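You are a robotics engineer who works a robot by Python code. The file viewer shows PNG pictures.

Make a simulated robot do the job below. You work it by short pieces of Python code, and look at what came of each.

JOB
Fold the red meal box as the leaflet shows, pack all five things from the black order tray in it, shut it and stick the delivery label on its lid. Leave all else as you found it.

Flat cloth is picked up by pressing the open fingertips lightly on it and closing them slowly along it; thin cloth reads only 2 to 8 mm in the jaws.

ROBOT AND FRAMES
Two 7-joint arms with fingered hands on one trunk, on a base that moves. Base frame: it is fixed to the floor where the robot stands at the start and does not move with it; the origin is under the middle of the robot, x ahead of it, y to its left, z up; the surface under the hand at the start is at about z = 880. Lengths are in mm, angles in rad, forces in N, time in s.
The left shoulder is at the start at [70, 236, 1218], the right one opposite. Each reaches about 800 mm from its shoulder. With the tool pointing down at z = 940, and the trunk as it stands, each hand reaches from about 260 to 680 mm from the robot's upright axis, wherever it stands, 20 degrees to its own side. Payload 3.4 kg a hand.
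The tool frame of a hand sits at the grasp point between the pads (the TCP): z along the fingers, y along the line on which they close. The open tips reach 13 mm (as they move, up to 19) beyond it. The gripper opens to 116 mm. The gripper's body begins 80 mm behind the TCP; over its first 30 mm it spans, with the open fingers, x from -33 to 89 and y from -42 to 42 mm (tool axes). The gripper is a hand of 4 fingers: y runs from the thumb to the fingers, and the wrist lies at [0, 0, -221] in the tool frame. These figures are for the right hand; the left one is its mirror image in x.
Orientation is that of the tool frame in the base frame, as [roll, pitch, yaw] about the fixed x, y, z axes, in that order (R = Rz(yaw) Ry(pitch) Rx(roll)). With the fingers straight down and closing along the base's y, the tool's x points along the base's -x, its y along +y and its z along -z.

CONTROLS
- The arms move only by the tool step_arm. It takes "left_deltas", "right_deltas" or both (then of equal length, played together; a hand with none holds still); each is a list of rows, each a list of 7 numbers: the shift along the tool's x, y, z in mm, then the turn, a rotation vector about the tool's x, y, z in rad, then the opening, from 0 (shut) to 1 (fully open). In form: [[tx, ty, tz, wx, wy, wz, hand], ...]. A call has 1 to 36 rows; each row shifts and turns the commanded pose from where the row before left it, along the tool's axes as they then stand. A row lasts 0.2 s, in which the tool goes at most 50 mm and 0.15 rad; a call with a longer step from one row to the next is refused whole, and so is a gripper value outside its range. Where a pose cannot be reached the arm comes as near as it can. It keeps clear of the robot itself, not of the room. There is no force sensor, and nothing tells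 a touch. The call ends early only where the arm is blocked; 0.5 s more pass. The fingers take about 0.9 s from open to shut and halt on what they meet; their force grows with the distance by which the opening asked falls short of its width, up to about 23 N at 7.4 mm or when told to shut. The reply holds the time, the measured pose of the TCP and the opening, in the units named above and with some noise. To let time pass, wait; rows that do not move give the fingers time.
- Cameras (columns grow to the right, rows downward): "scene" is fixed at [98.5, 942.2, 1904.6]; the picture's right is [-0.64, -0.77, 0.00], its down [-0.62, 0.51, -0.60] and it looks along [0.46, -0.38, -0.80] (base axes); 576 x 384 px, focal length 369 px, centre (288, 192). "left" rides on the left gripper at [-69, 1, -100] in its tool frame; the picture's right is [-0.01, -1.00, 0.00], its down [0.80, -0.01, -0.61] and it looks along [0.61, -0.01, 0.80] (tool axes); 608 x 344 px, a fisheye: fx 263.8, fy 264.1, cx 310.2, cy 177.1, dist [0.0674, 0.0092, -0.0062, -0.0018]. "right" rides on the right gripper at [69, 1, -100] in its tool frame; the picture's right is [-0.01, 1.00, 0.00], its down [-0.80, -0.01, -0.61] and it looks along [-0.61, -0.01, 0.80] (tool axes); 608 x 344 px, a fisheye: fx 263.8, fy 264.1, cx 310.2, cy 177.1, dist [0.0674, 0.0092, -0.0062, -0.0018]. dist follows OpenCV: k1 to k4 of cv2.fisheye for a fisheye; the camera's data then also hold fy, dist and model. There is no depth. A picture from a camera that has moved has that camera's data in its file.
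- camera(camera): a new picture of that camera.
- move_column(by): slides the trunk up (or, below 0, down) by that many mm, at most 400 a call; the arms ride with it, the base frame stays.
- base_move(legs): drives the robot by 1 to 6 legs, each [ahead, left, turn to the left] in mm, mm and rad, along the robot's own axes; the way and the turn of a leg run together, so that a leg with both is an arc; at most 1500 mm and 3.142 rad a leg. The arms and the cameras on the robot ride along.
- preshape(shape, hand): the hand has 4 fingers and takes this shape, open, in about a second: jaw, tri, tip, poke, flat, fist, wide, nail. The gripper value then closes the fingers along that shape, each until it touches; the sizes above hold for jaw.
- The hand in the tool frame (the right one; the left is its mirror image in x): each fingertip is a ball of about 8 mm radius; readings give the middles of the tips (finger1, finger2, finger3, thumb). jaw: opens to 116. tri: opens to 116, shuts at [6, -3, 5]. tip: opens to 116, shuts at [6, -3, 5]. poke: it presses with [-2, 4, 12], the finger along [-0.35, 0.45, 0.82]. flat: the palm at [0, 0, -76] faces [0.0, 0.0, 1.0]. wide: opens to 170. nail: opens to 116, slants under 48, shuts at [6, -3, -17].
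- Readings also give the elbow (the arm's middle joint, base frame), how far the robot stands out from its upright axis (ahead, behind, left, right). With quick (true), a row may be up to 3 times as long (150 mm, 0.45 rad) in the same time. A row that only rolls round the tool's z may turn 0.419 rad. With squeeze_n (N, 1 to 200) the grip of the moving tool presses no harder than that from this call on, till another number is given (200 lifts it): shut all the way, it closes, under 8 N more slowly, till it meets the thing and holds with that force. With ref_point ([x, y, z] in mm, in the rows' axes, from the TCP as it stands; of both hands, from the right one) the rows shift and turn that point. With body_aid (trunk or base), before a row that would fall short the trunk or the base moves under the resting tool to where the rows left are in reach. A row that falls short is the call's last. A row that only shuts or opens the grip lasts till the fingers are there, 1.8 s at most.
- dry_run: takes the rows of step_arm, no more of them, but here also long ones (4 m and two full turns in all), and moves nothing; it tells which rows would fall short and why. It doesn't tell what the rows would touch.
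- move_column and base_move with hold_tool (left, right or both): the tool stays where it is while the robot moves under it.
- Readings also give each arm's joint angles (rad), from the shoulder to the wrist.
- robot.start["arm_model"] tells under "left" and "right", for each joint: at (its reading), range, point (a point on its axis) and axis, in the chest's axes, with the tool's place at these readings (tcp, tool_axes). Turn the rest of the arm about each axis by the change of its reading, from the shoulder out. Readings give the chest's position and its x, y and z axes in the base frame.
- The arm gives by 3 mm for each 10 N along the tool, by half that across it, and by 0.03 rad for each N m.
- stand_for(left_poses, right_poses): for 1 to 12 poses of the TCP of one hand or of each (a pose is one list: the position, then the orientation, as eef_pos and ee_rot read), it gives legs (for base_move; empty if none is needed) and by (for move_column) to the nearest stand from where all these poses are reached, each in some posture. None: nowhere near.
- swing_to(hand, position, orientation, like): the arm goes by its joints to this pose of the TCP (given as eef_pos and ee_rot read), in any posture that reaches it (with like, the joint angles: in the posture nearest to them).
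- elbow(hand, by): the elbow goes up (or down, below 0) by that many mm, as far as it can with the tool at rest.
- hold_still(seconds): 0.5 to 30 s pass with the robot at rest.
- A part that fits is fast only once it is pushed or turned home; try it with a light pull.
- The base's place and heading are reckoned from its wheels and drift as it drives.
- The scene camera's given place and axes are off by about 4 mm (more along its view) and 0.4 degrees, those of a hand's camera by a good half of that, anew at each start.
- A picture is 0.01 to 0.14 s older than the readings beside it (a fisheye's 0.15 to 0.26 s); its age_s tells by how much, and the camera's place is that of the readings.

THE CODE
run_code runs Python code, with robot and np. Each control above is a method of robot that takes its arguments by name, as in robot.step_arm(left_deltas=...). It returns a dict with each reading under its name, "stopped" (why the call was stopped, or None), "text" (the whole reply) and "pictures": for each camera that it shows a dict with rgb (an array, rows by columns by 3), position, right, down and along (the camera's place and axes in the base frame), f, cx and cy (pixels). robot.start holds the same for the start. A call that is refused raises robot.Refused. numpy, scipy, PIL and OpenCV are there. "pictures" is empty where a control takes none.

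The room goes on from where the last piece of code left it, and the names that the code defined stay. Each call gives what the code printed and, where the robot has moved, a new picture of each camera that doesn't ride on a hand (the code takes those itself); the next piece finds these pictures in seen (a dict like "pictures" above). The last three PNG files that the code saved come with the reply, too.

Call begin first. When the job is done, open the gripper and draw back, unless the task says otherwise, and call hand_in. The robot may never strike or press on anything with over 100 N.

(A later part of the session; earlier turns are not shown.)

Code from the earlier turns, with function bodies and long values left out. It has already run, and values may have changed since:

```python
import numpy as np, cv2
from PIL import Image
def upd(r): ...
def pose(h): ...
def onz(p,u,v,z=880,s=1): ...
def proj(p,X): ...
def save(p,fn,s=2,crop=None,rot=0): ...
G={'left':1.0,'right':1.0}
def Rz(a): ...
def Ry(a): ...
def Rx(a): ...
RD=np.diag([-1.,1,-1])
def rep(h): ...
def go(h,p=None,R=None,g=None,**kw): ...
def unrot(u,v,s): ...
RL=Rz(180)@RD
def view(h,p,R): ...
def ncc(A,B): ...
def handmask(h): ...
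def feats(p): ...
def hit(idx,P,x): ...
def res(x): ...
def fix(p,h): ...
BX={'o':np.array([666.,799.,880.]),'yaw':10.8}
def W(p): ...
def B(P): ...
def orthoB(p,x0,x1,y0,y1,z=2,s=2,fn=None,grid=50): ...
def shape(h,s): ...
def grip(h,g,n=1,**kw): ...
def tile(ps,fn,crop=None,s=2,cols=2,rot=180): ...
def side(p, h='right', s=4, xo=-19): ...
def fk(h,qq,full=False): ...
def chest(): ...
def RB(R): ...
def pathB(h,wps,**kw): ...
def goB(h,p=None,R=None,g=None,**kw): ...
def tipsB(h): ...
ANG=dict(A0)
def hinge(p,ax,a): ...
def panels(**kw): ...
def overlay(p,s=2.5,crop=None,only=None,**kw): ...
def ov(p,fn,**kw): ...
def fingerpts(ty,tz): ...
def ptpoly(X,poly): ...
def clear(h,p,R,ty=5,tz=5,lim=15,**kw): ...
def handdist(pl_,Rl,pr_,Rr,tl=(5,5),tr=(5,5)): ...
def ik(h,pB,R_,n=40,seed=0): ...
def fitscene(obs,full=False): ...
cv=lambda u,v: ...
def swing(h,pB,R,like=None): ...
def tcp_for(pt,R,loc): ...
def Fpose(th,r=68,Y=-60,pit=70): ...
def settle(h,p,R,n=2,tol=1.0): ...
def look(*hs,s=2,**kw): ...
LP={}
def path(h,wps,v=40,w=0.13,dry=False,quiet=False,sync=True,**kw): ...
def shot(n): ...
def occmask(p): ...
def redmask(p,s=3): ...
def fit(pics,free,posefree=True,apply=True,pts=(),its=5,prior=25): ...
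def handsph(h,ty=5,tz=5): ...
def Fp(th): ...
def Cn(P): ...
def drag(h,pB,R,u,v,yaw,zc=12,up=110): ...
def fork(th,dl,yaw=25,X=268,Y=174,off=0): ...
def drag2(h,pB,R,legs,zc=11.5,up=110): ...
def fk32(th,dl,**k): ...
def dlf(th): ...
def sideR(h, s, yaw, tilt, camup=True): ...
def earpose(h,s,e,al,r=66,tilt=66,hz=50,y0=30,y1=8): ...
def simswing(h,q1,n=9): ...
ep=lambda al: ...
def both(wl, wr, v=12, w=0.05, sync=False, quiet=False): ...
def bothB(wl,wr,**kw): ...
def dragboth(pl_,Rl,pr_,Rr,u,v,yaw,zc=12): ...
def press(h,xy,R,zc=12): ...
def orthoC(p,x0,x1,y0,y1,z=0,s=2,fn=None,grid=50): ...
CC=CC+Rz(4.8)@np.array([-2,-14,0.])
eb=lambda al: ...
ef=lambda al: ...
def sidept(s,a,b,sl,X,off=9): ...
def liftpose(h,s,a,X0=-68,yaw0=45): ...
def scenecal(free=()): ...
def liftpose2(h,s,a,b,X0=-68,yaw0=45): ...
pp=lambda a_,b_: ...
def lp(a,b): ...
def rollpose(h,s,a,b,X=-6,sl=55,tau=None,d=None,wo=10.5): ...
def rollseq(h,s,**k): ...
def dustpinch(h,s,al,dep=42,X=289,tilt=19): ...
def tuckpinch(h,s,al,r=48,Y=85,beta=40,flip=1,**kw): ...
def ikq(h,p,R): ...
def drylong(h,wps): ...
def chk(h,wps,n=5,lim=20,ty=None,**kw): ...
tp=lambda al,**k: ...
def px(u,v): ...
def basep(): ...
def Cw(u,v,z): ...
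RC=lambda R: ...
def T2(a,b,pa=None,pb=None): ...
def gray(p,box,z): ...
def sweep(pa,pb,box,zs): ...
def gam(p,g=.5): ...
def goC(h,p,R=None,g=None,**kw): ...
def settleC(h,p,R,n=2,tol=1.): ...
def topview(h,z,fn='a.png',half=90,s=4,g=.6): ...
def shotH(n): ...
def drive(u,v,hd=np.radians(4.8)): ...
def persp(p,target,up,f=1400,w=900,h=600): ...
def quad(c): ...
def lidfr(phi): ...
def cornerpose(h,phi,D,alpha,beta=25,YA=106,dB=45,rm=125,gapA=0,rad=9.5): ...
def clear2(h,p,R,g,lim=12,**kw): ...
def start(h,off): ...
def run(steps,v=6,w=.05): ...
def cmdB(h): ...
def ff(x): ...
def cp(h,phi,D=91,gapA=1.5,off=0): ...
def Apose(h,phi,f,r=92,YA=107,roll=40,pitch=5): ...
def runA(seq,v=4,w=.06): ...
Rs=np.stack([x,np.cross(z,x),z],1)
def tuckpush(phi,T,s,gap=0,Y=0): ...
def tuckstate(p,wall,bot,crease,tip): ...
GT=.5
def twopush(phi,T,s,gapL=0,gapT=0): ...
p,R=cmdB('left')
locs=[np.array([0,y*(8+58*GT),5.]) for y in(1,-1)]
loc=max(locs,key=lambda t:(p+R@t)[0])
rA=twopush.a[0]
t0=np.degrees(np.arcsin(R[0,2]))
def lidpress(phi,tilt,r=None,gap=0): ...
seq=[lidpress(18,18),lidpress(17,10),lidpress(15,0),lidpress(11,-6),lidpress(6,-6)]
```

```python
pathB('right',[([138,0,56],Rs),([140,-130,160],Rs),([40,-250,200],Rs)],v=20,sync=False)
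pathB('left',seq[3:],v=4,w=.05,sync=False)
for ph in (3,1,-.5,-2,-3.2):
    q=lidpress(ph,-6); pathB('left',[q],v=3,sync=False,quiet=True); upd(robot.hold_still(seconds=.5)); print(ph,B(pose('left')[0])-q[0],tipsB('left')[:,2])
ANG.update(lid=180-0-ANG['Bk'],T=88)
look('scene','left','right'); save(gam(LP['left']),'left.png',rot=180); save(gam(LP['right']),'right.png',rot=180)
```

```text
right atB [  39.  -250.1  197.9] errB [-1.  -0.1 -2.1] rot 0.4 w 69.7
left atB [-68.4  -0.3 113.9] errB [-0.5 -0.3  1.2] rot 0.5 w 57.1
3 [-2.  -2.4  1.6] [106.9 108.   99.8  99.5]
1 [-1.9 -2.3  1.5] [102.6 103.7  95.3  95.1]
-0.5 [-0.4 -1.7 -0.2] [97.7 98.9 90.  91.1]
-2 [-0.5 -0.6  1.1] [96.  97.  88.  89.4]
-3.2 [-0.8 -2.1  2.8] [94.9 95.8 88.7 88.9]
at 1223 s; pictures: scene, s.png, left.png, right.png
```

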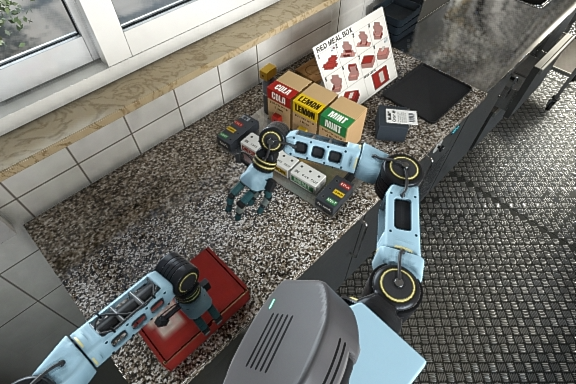

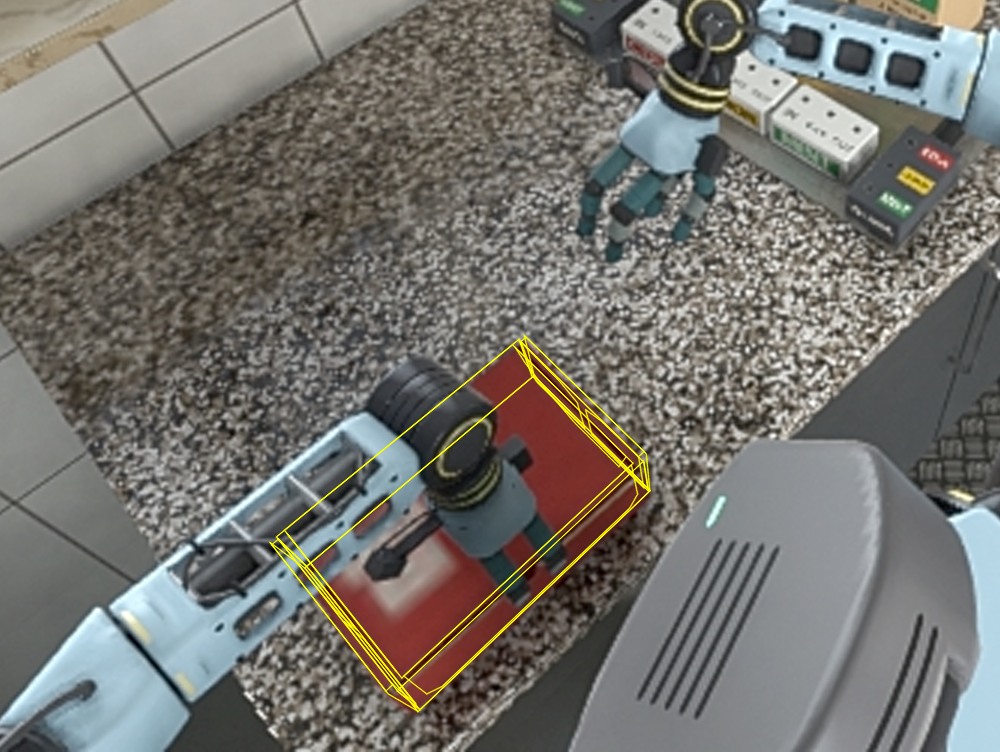

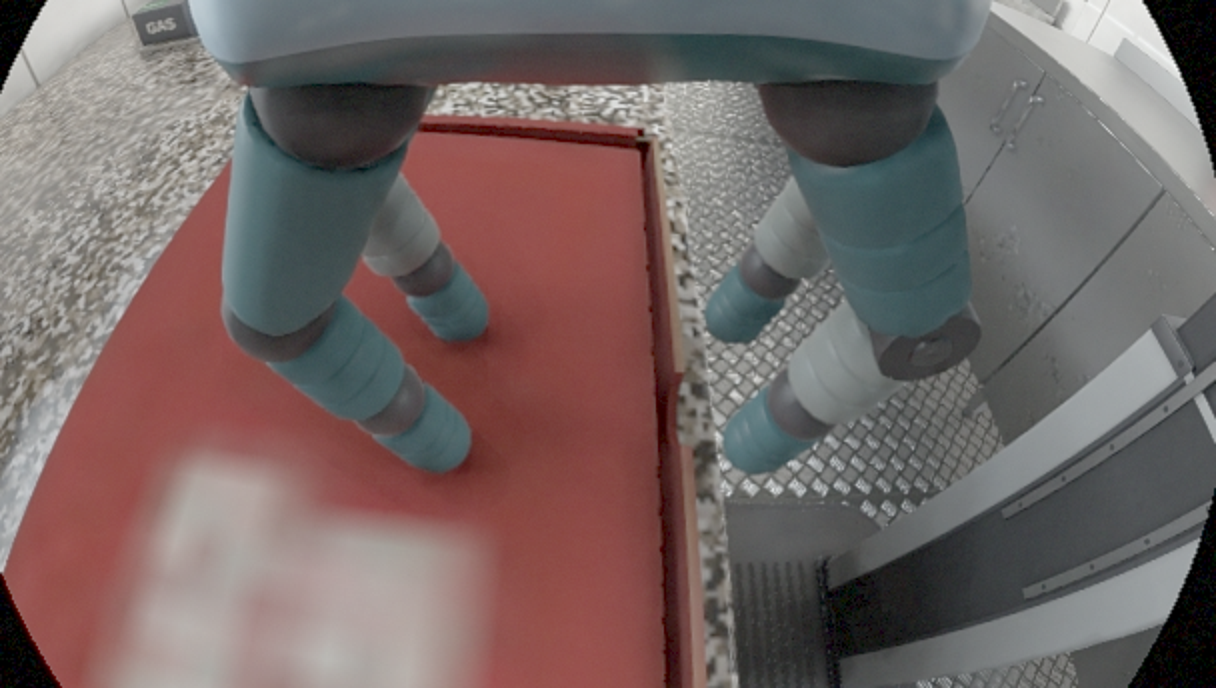

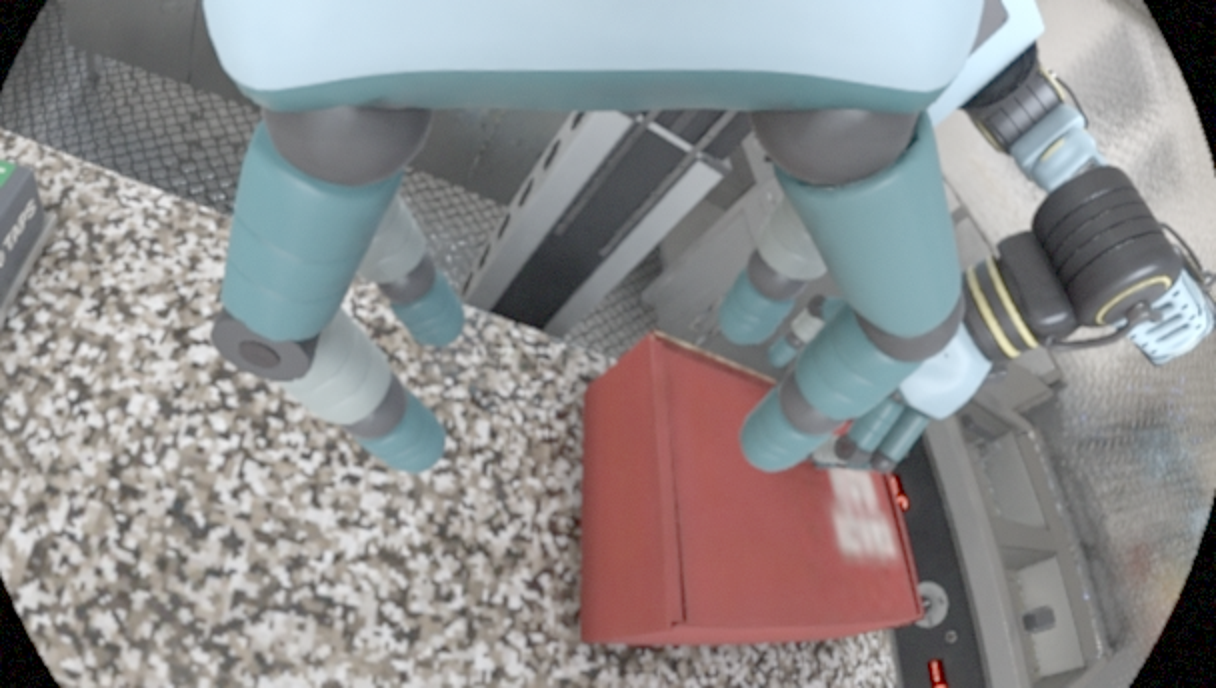

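```python
upd(robot.hold_still(seconds=5))
pathB('left',[lidpress(2,-6),lidpress(8,-6)],v=2,sync=False); p,R_=cmdB('left')
pathB('left',[(p+[0,0,50],None),([-20,230,190],None)],v=20,sync=False); goB('left',[-30,230,110],Rz(-90)@RL,g=1,v=20)
upd(robot.hold_still(seconds=2))
for h in('left','right','scene'): LP[h]=shot(h)
ANG.update(lid=180-3-ANG['Bk'])
fit([LP['left'],LP['right'],LP['scene']],['F','Bk','lid'],its=7,prior=3); print(180-ANG['Bk']-ANG['lid'])
ov(LP['left'],'left.png',s=2); save(gam(LP['left']),'a.png',rot=180); save(gam(LP['right']),'right.png',rot=180)
```

```text
left atB [-67.8  -0.6 116.3] errB [-0.7 -0.6 -0.5] rot 0.1 w 58.1
left atB [-19.2 229.5 187.4] errB [ 0.8 -0.5 -2.6] rot 0.2 w 58.1
left atB [-29.5 231.8 111.7] errB [0.5 1.8 1.7] rot 0.4 w 116.0
fit d [-0.2 -0.3 -1.1] {'F': '82.7±0.4', 'Bk': '90.7±0.4', 'lid': '86.7±0.7'} n [45, 139, 84] med 0.76
2.6194311013965006
at 1240 s; pictures: scene, left.png, a.png, right.png
```

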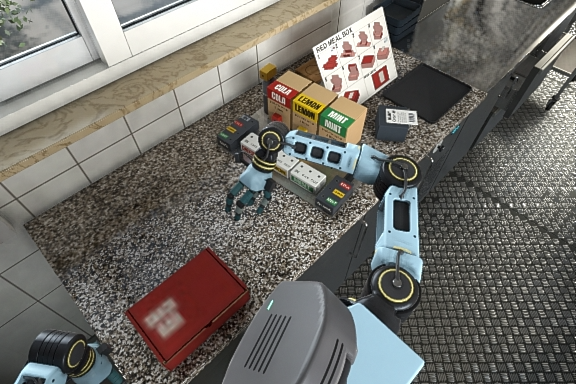

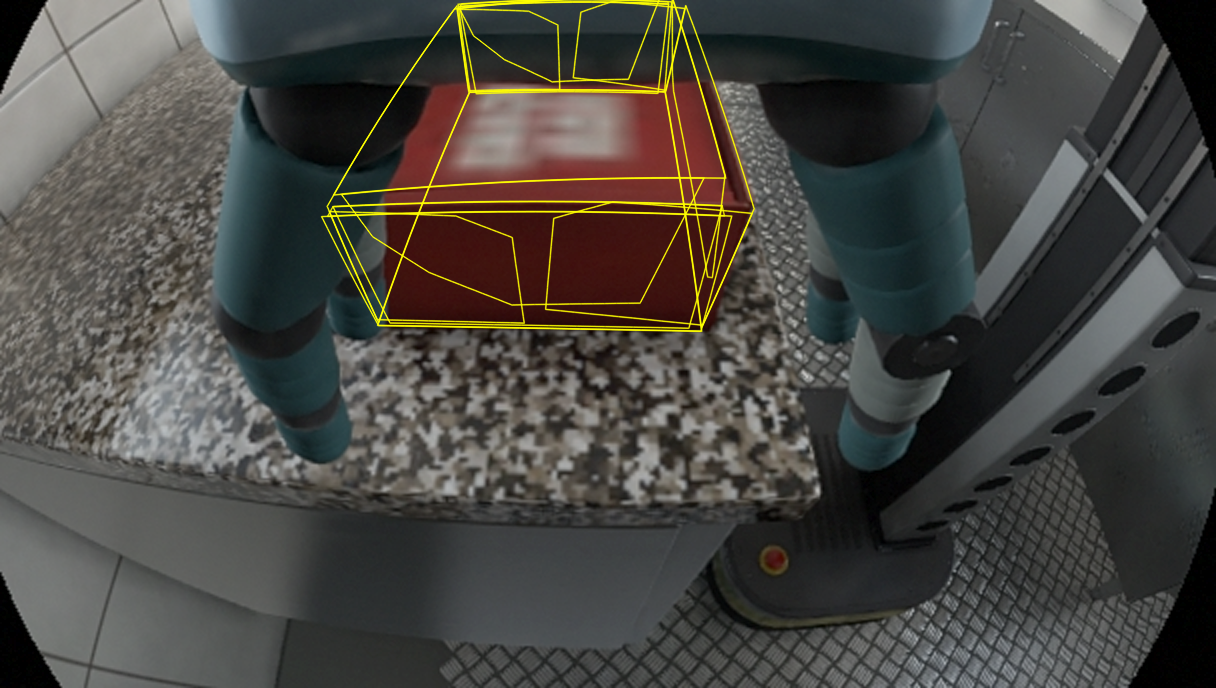

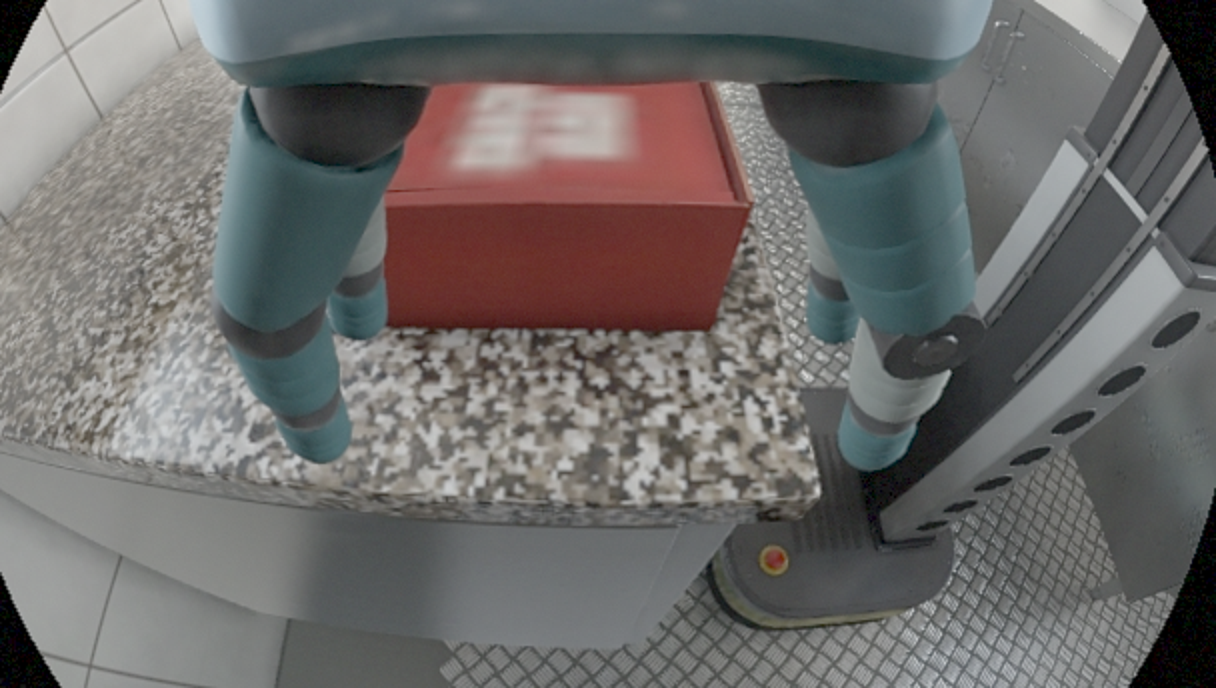

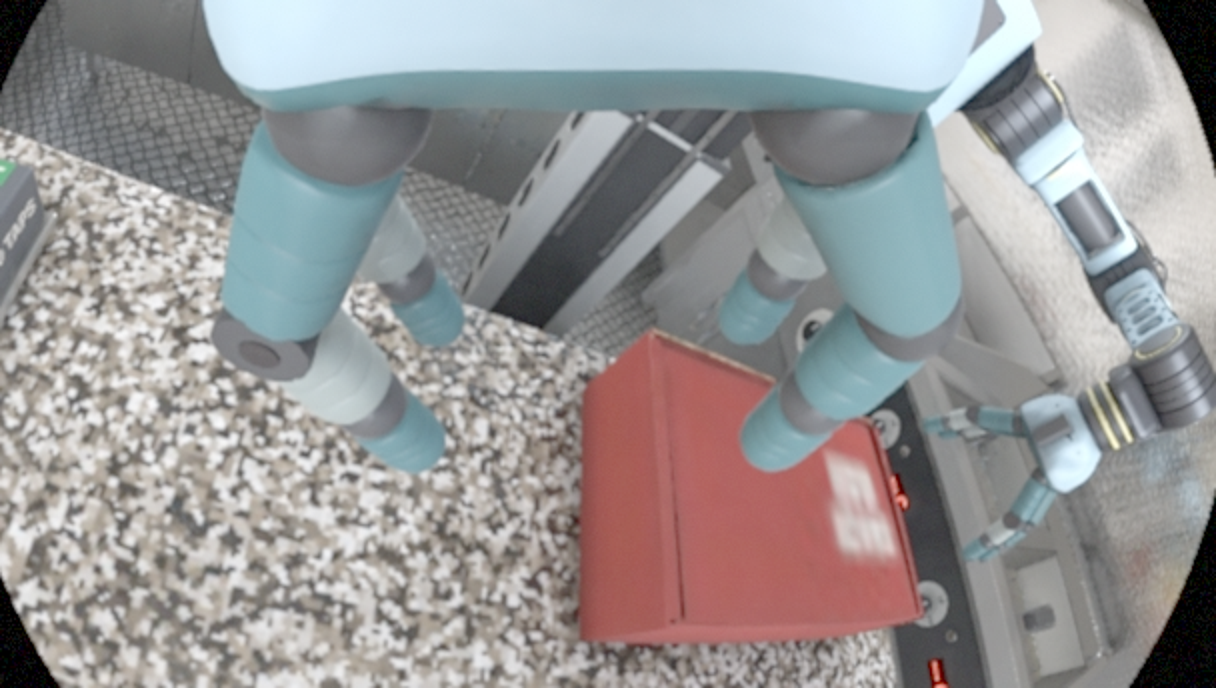

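```python
ANG.update(F=87,Bk=90,lid=90,T=88)
goB('left',[-30,230,250],Rz(-45)@RL,v=30); goB('left',[-70,235,255],RL,v=30)
goB('right',[-20,-250,260],Rs,g=1,v=30)
k=ikq('right',[-70,-235,255],RD); q1=[a[1] for a in k if a[1][4]>1 and a[1][0]>1][0]
simswing('right',q1,n=7); swing('right',[-70,-235,255],RD,q1)
upd(robot.move_column(by=45)); print(Cn(pose('left')[0]),Cn(pose('right')[0]))
drive(-385,-1215)
goC('right',(60,-1260,230),RD,1); upd(robot.hold_still(seconds=.5)); L1=shot('right'); L0=shot('left')
save(gam(L1,.7),'a.png',rot=180); orthoC(gam(L1,.7),0,300,-1380,-1080,z=68,s=2.5,fn='b.png');
```

```text
left atB [-31.8 229.2 250.6] errB [-1.8 -0.8  0.6] rot 0.3 w 115.5
left atB [-68.8 235.2 254.8] errB [ 1.2  0.2 -0.2] rot 0.4 w 115.5
right atB [ -20.  -250.2  257.6] errB [-0.  -0.2 -2.4] rot 0.3 w 115.3
   tcp [ -21.1 -252.8  257.7] C [ 104.3 -459.5  257.7] wristC [ 103.  -576.4  445.7] elbC [-158.  -717.   374.4] 
   tcp [   4.1 -140.2  374. ] C [ 130.2 -347.   374. ] wristC [  99.1 -551.6  452.9] elbC [-149.5 -712.8  381.2] 
   tcp [  55.6 -118.8  484.4] C [ 181.8 -325.9  484.4] wristC [  93.4 -527.4  459.5] elbC [-141.7 -708.2  389. ] 
   tcp [ 124.5 -153.5  504. ] C [ 250.5 -361.1  504. ] wristC [  86.1 -504.2  465.3] elbC [-134.6 -703.4  397.7] 
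   tcp [ 149.7 -189.2  420.8] C [ 275.5 -396.9  420.8] wristC [  77.1 -482.   470.1] elbC [-128.4 -698.2  407.2] 
   tcp [  78.2 -208.4  305.9] C [ 203.9 -415.7  305.9] wristC [  66.9 -461.   473.8] elbC [-123.1 -692.7  417.4] 
   tcp [ -70. -235.  255.] C [  55.5 -441.4  255. ] wristC [  55.5 -441.4  476.4] elbC [-118.8 -686.8  428.3] 
None
right [ 477.3  717.5 1134.6] x [-1.0, -0.08, 0.0] y [-0.08, 1.0, 0.0] z [-0.0, 0.0, -1.0] w 115.4 q [1.96, 1.06, -1.61, 2.11, 1.89, -1.73, -0.52]
[ 59.6  30.  299.1] [  54.9 -440.6  298.5]
[[-40.55852641890339, -988.7577380156623, 0.0], [0, 0, 0.013775804095727803]]
None [100.6, -129.2, 0.062] [ -391.9 -1253.7     0. ] 115.5 115.4
right atC [   57.4 -1259.6   230. ] w 115.4
at 1259 s; pictures: scene, a.png, b.png
```

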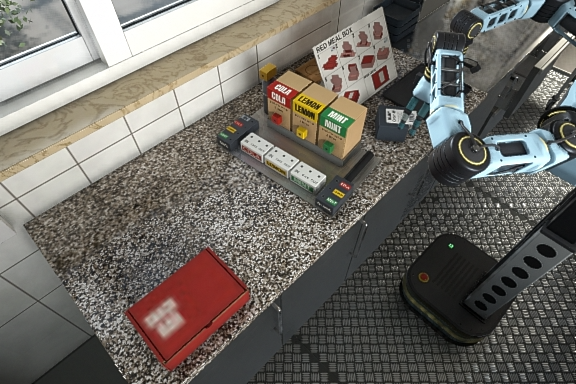

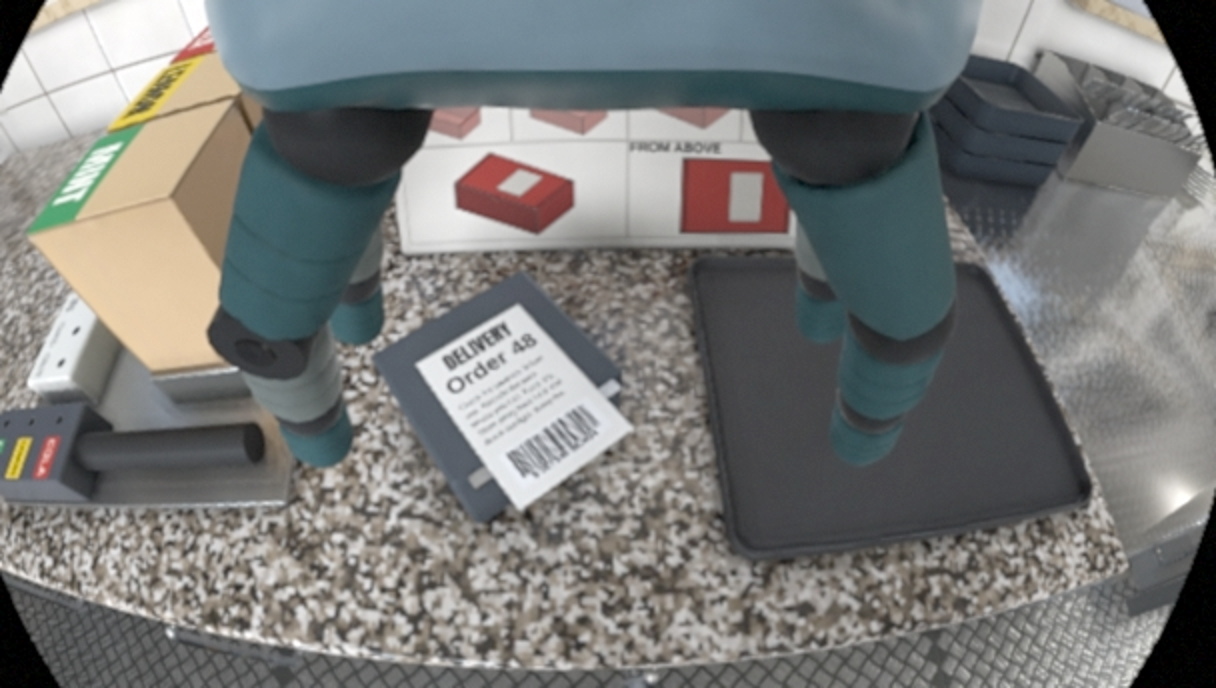

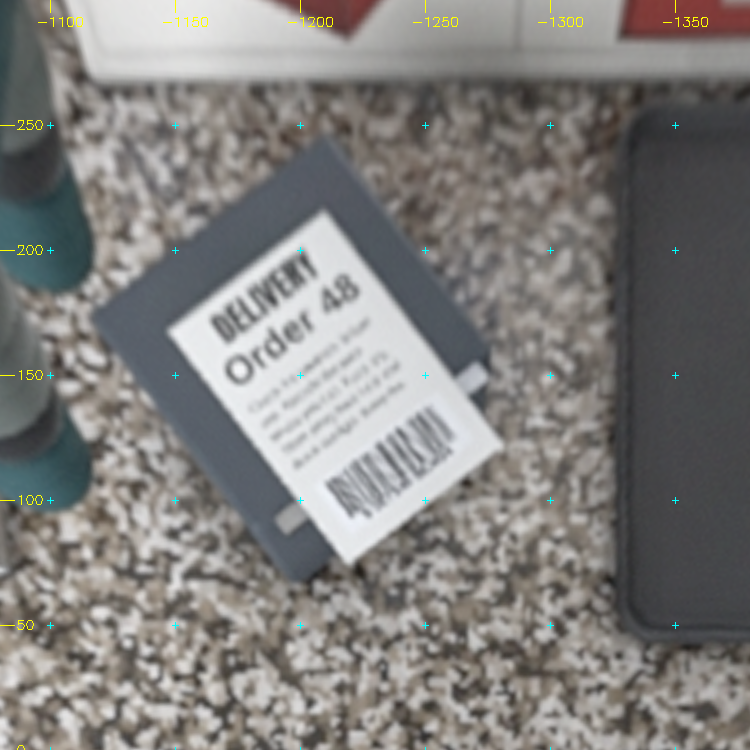

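```python
def Rlab(yaw,tilt,side):
    y,t=np.radians([yaw,tilt]); z=np.array([np.cos(y)*np.cos(t),np.sin(y)*np.cos(t),-np.sin(t)]); x=side*np.array([np.sin(y),-np.cos(y),0]); return np.stack([x,np.cross(z,x),z],1)
def ikC(h,p,R):
    k=dict(BX); BX['o']=CC; BX['yaw']=4.8; o=ikq(h,p,R); BX.update(k); return o
upd(robot.move_column(by=-50))
E=np.array([97.5,-1250,69]); dl=np.array([np.cos(np.radians(37.2)),np.sin(np.radians(37.2)),0])
for side in(1,-1):
    for back in (70,-10):
        print(side,back,[(round(a[0],2),np.round(a[1],1).tolist(),a[2]) for a in ikC('right',E-back*dl,Rlab(37.2,10,side))[:3]])
rep('right'); print(Cn(chest()[0]))
goC('right',(40,-1330,170),Rz(37)@RD); upd(robot.hold_still(seconds=.5)); L2=shot('right'); save(gam(L2,.7),'a.png',rot=180)
zs2=np.arange(55,90,.5); print(sweep(L1,L2,(150,190,-1215,-1175),zs2),sweep(L1,L2,(100,125,-1255,-1220),zs2))
```

```text
1 70 [(np.float64(0.34), [-0.5, 0.1, -0.3, 2.2, -2.3, 0.5, -0.8], array([ -421.4, -1518.7,    94. ])), (np.float64(0.34), [0.3, 0.9, -1.2, 2.2, -0.9, -0.5, -1.6], array([ -256.6, -1693.9,   175.2])), (np.float64(0.34), [0.4, 0.9, -1.3, 2.2, 2.3, 0.6, 1.6], array([ -248.8, -1695.9,   181. ]))]
1 -10 [(np.float64(0.57), [0.6, 0.7, -1.3, 1.9, -0.7, -0.5, -1.6], array([ -194.4, -1647.3,   164.7])), (np.float64(0.44), [0.7, 0.7, -1.4, 1.9, 2.4, 0.6, 1.6], array([ -182.3, -1650. ,   176.2])), (np.float64(0.36), [-0.2, -0.0, -0.4, 1.9, 0.6, -0.5, 2.4], array([ -355.9, -1472.5,    78.4]))]
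-1 70 [(np.float64(0.34), [0.3, 0.9, -1.2, 2.2, -0.8, -0.5, 1.5], array([ -266. , -1691. ,   168.6])), (np.float64(0.34), [0.5, 0.9, -1.4, 2.2, 2.2, 0.6, -1.5], array([ -235.4, -1698.5,   191. ])), (np.float64(0.34), [0.0, 0.8, -0.9, 2.2, -0.7, -0.4, 1.2], array([ -309.1, -1670.1,   140.2]))]
-1 -10 [(np.float64(0.57), [0.5, 0.6, -1.2, 1.9, -0.6, -0.5, 1.3], array([ -216. , -1639.7,   145.5])), (np.float64(0.57), [0.2, 0.5, -0.9, 1.9, -0.4, -0.4, 0.9], array([ -256.5, -1615.4,   114.3])), (np.float64(0.46), [0.8, 0.7, -1.5, 1.9, 2.4, 0.6, -1.5], array([ -170.3, -1651.5,   188.2]))]
right [ 548.3  -96.6 1060.8] x [-1.0, -0.08, -0.0] y [-0.08, 1.0, 0.0] z [0.0, 0.0, -1.0] w 115.4 q [1.82, 0.26, -1.7, 1.57, 1.81, -1.51, -0.3]
[ -390.  -1255.1   351.2]
right atC [   41.  -1330.3   169.3] w 115.4
(np.float64(77.5), np.float64(0.97)) (np.float64(78.0), np.float64(0.88))
at 1262 s; pictures: scene, a.png
```

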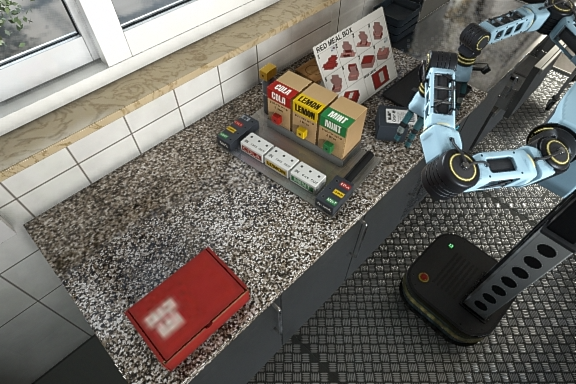

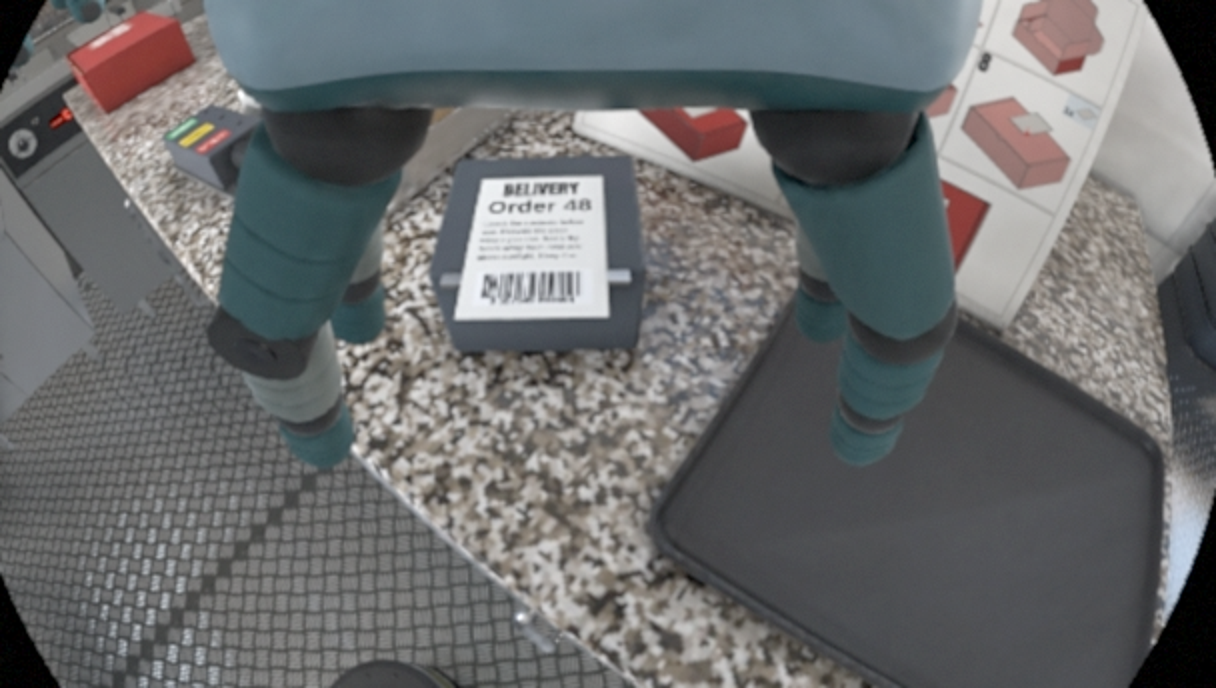

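```python
goC('right',(120,-1480,210),Ry(-25)@RD); goC('right',(235,-1495,190),Ry(-45)@RD,v=20); upd(robot.hold_still(seconds=.5)); q=shot('right'); save(q,'a.png',rot=180); LP['lf']=q
orthoC(gam(L1,.7),40,260,-1310,-1100,z=77.5,s=3,fn='b.png',grid=25);
```

```text
right atC [  120.4 -1480.3   209.2] w 115.4
right atC [  237.4 -1496.8   193.2] w 115.4
at 1267 s; pictures: scene, a.png, b.png
```

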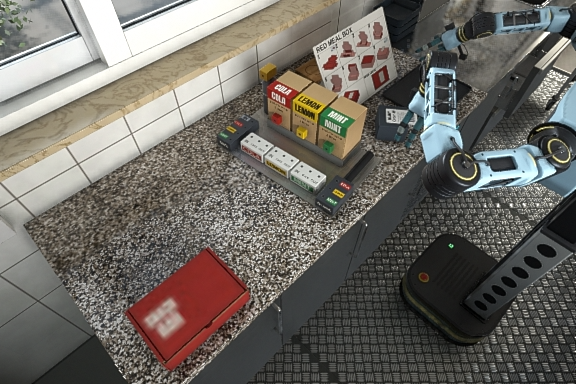

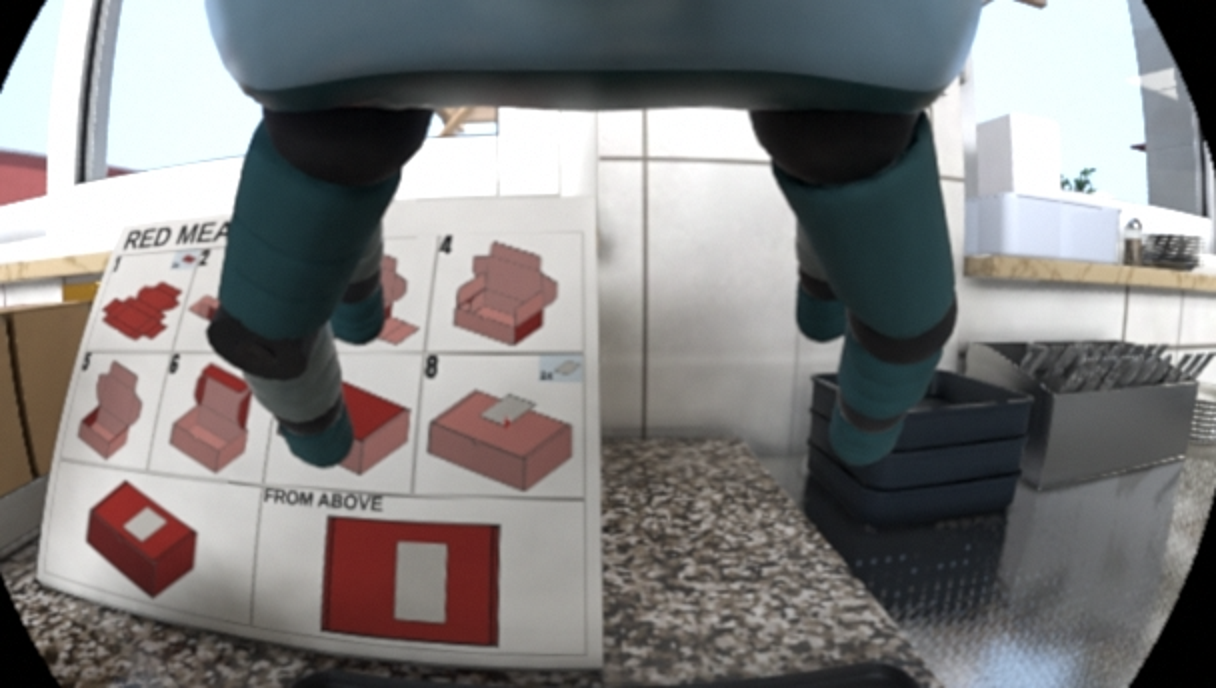

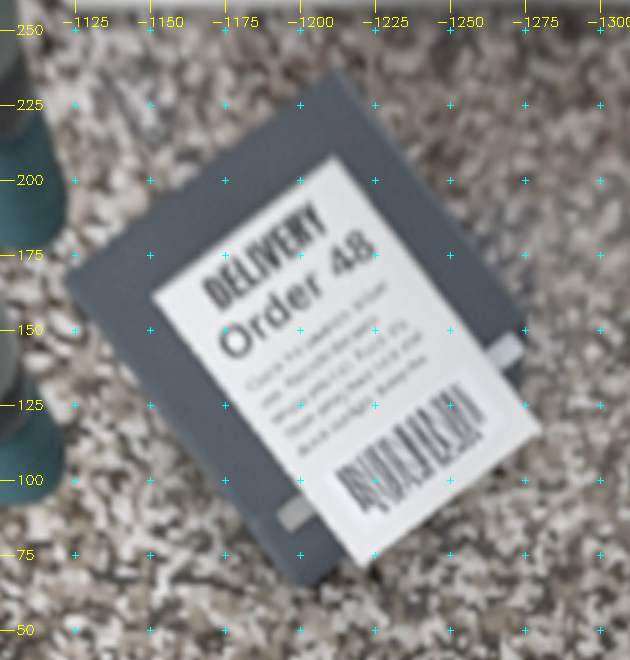

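```python
E=np.array([94,-1250,77.]); Rl=Rlab(37.2,4,1)
def dryC(h,wps):
    k=dict(BX); BX['o']=CC; BX['yaw']=4.8
    try: return drylong(h,wps)
    finally: BX.update(k)
goC('right',(110,-1440,210),Ry(-30)@RD,v=25)
pre=E-45*dl
wps=[((60,-1340,200),Rlab(37.2,45,1)),(pre+[0,0,70],Rl),(pre,Rl),(E+8*dl,Rl)]
if dryC('right',wps):
    for p,R in wps[:3]: goC('right',p,R,.4,v=20,w=.12)
    settleC('right',pre,Rl); rep('right')
    q=shot('right'); LP['right']=q; save(gam(q,.7),'a.png',rot=180); q=shot('left'); save(gam(q,.7),'b.png',rot=180)
```

```text
right atC [  108.4 -1439.    209.1] w 115.4
every row is in reach
right atC [   60.8 -1338.1   201.4] w 46.6
right atC [   57.6 -1278.8   146.3] w 47.4
right atC [   57.4 -1276.3    76.3] w 47.4
right [ 551.3 -115.   957.7] x [0.67, -0.75, 0.0] y [-0.06, -0.05, -1.0] z [0.74, 0.66, -0.08] w 47.4 q [1.0, 0.84, -1.91, 2.11, -1.02, -0.87, -1.12]
at 1278 s; pictures: scene, a.png, b.png
```

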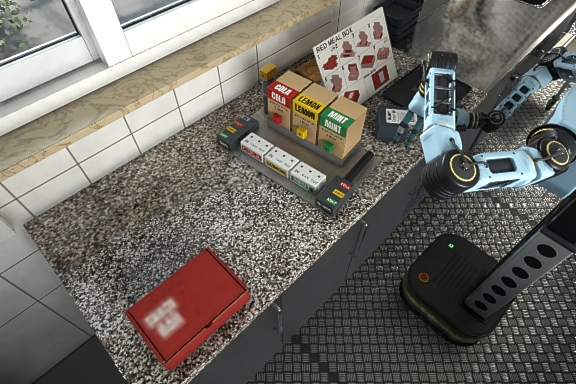

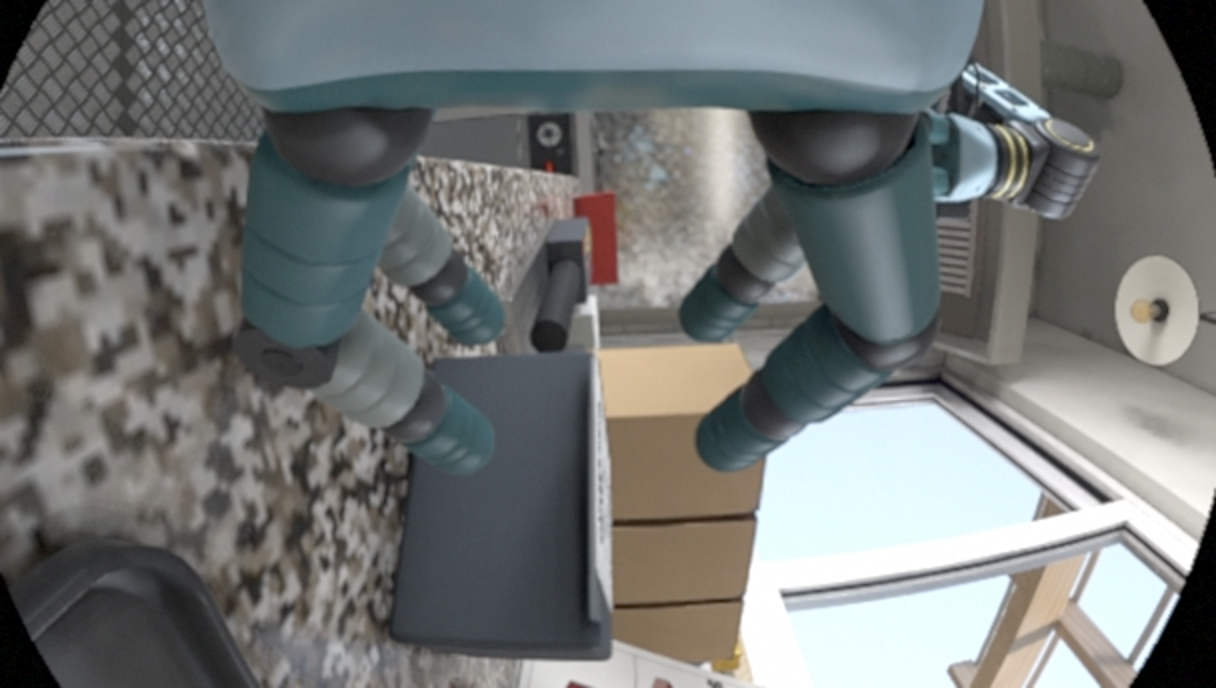

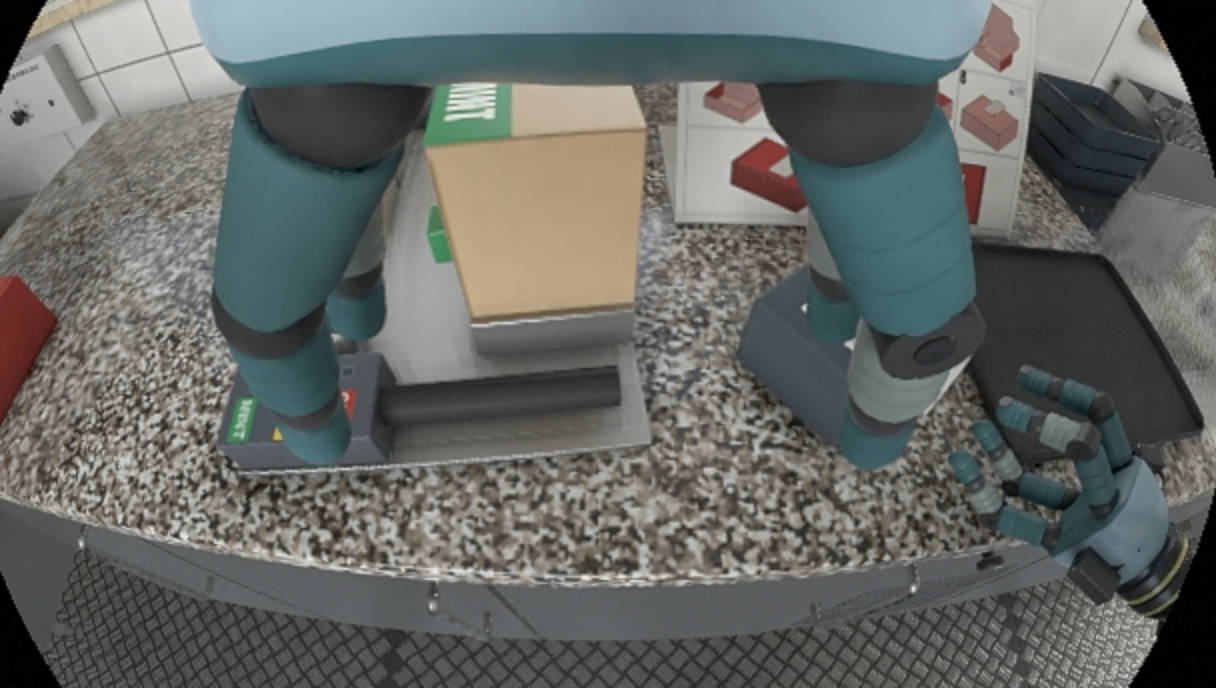

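```python
q=LP['right']; nl=np.array([-dl[1],dl[0],0])
def lab(P): d=Cn(P)-E; return np.array([d@dl,d@nl,Cn(P)[2]])
print('printer foot',lab(onz(q,*unrot(393,637,2))),lab(onz(q,*unrot(428,362,2))),'cam',lab(q['position']))
im=cv2.resize(gam(q,.7)['rgb'],None,fx=5,fy=5,interpolation=cv2.INTER_CUBIC)
for z,c in ((77.5,(255,255,0)),):
    for a,b in ((0,38),(0,-38),(114,38),(114,-38)):
        P=E+a*dl+b*nl; P[2]=z; uv=(proj(q,Cw(*P))+.5)*5-.5; cv2.circle(im,tuple(int(x) for x in uv),5,c,1); print(a,b,608*2-uv[0]*.4,344*2-uv[1]*.4)
im=im[::-1,::-1][800:1700,1250:1750]; Image.fromarray(np.ascontiguousarray(np.rot90(im))).resize((1350,750),Image.BICUBIC).save('a.png')
```

```text
printer foot [ 37.  -58.9   0. ] [30.3 53.5  0. ] cam [-149.9  -71.6   84.8]
0 38 602.2762974689855 340.37075297798447
0 -38 607.6460065093455 559.8747867287268
114 38 615.8561393505912 465.9052149284896
114 -38 620.5670427105879 611.3578739549872
at 1278 s; pictures: a.png
```

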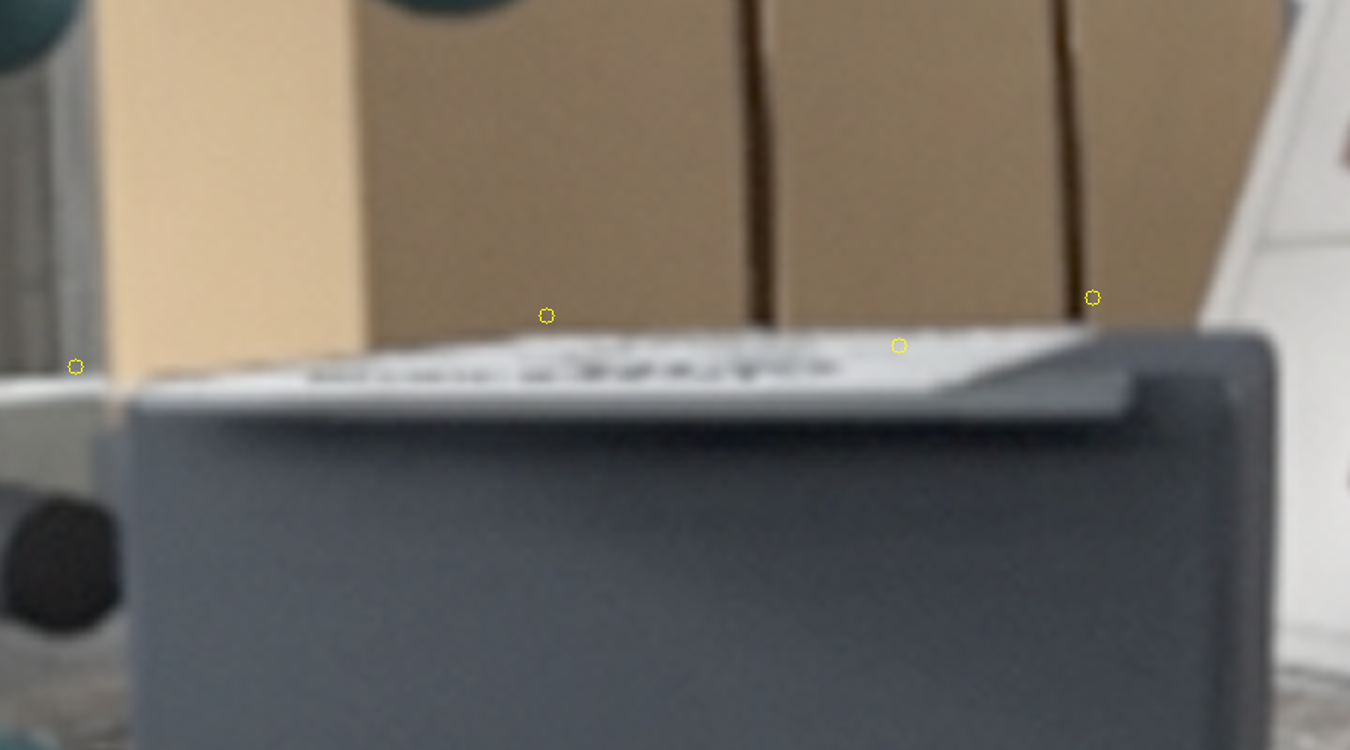

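```python
E=np.array([95.3,-1249.5,74.3]); pg=E+7*dl
goC('right',E-20*dl,Rl,v=10); grip('right',.25); settleC('right',E-20*dl,Rl,n=3,tol=.8)
goC('right',pg,Rl,v=5,sync=False); upd(robot.hold_still(seconds=.5)); print(lab(pose('right')[0]))
q=shot('right'); LP['right']=q; save(gam(q,.7),'a.png',rot=180)
goC('left',(60,-1130,290),RL,v=25); upd(robot.hold_still(seconds=.5)); q=shot('left'); save(gam(q,.7),'b.png',rot=180); orthoC(gam(q,.7),20,240,-1340,-1120,z=74,s=3,fn='c.png',grid=25);
```

```text
right atC [   79.1 -1263.8    73.3] w 47.4
right w 27.6 [[18.5, 21.2, 4.8], [-18.6, 22.2, 4.8], [-19.1, -21.3, 5.2], [18.8, -22.2, 4.6]]
right atC [  103. -1244.    73.] w 28.6
[ 9.3 -0.2 73.1]
left atC [   60.5 -1132.4   289.5] w 115.5
at 1289 s; pictures: scene, a.png, b.png, c.png
```

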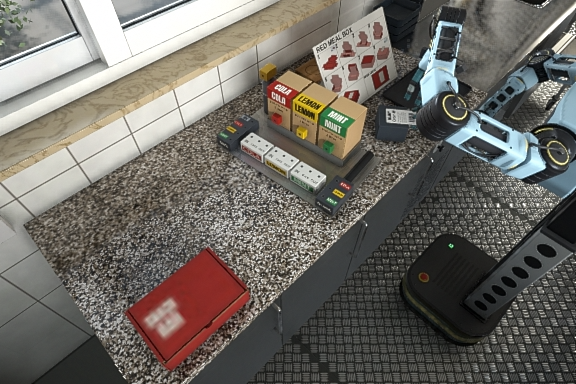

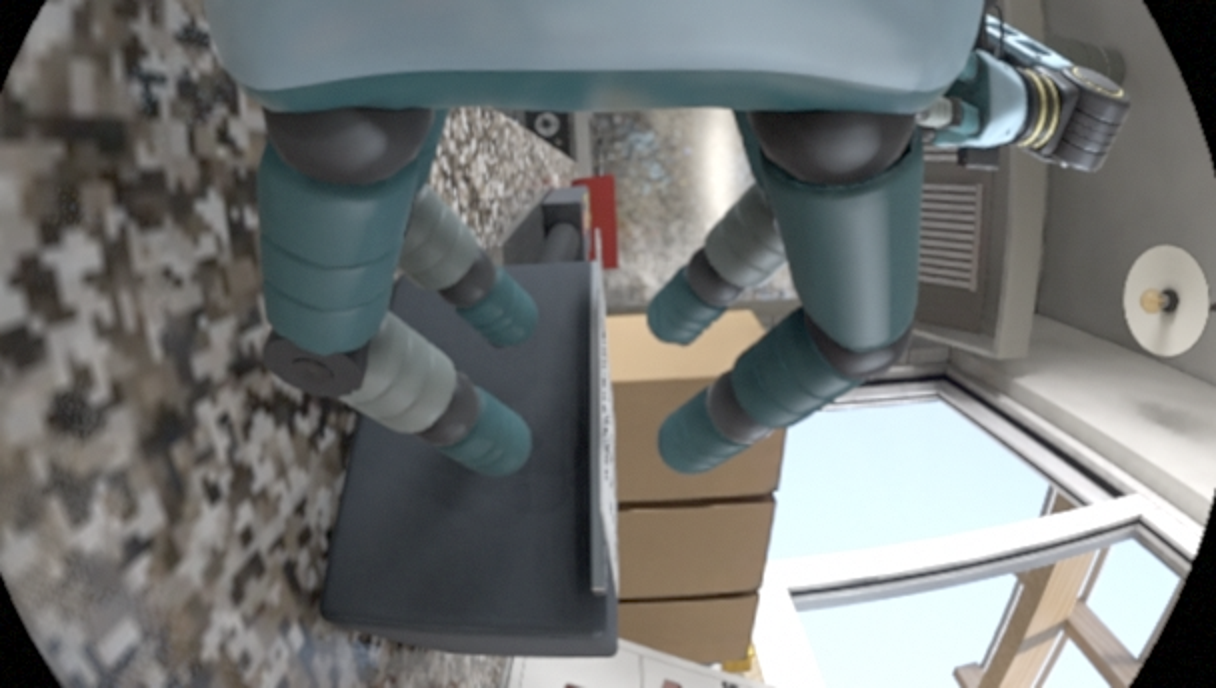

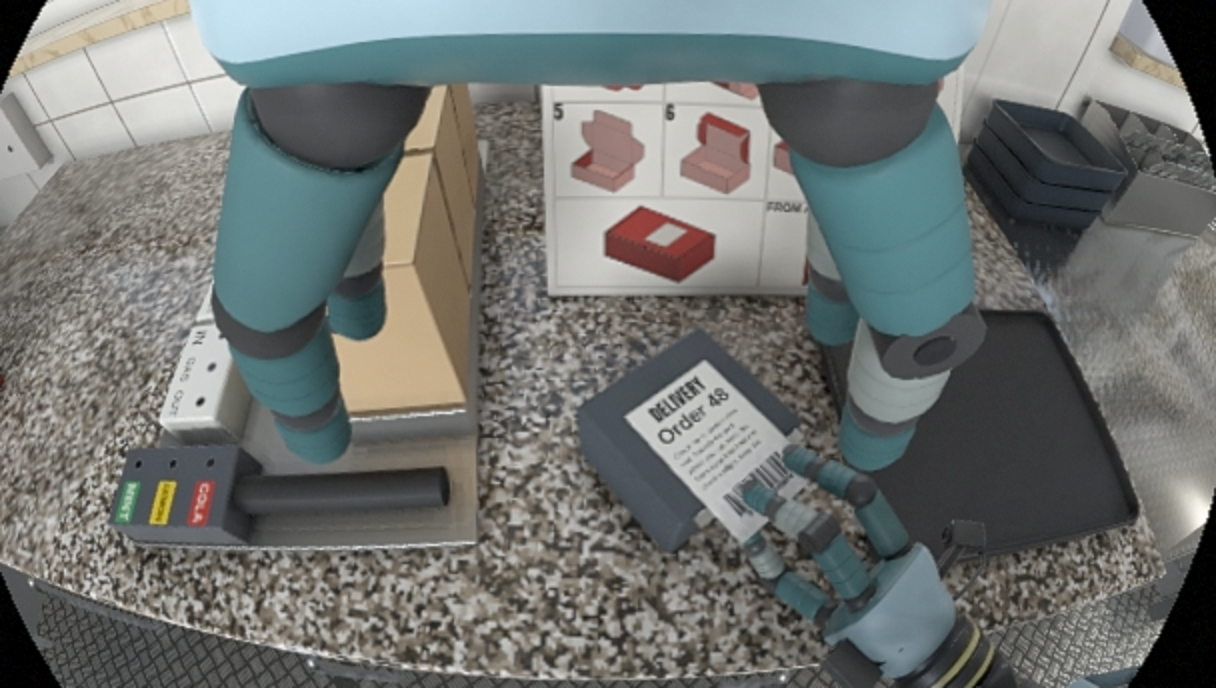

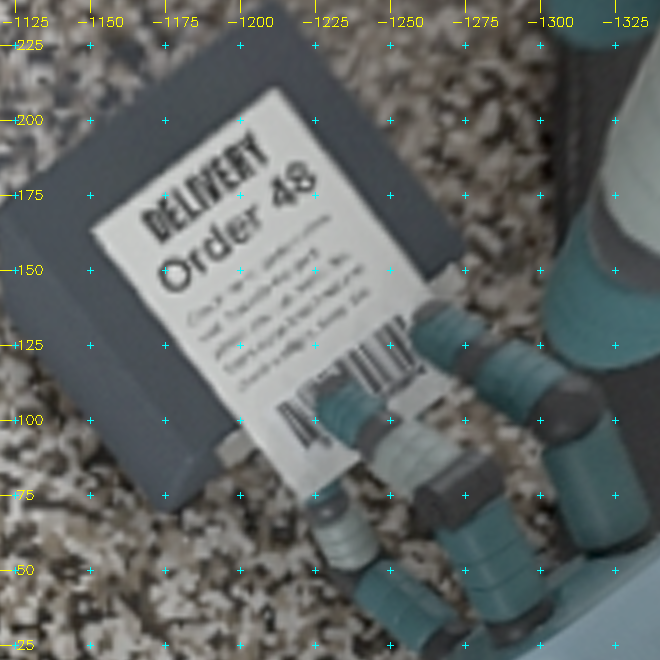

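```python
goC('right',pg+[0,0,1.3]-1*dl,Rl,v=2,sync=False); upd(robot.hold_still(seconds=.5)); print(lab(pose('right')[0]))
upd(robot.step_arm(right_deltas=[[0,0,0,0,0,0,g] for g in (.2,.15,.1,.05,0,0)],squeeze_n=12)); G['right']=0; grip('right',0)
PG=pose('right')
goC('right',pg+[0,0,9]-4*dl,Rl,v=2,sync=False); upd(robot.hold_still(seconds=.5))
q=shot('right'); LP['right']=q; save(gam(q,.7),'a.png',rot=180); q=shot('left'); orthoC(gam(q,.7),20,240,-1340,-1120,z=78,s=3,fn='c.png',grid=25);
```

```text
right atC [  100.7 -1245.9    75.4] w 28.6
[ 6.4 -1.  75.4]
right w 7.7 [[19.0, 3.6, 1.7], [-19.1, 4.9, 2.3], [-19.1, -7.0, 2.9], [19.3, -8.5, 1.4]]
right atC [   99.5 -1247.6    83.5] w 7.7
at 1295 s; pictures: scene, a.png, c.png
```

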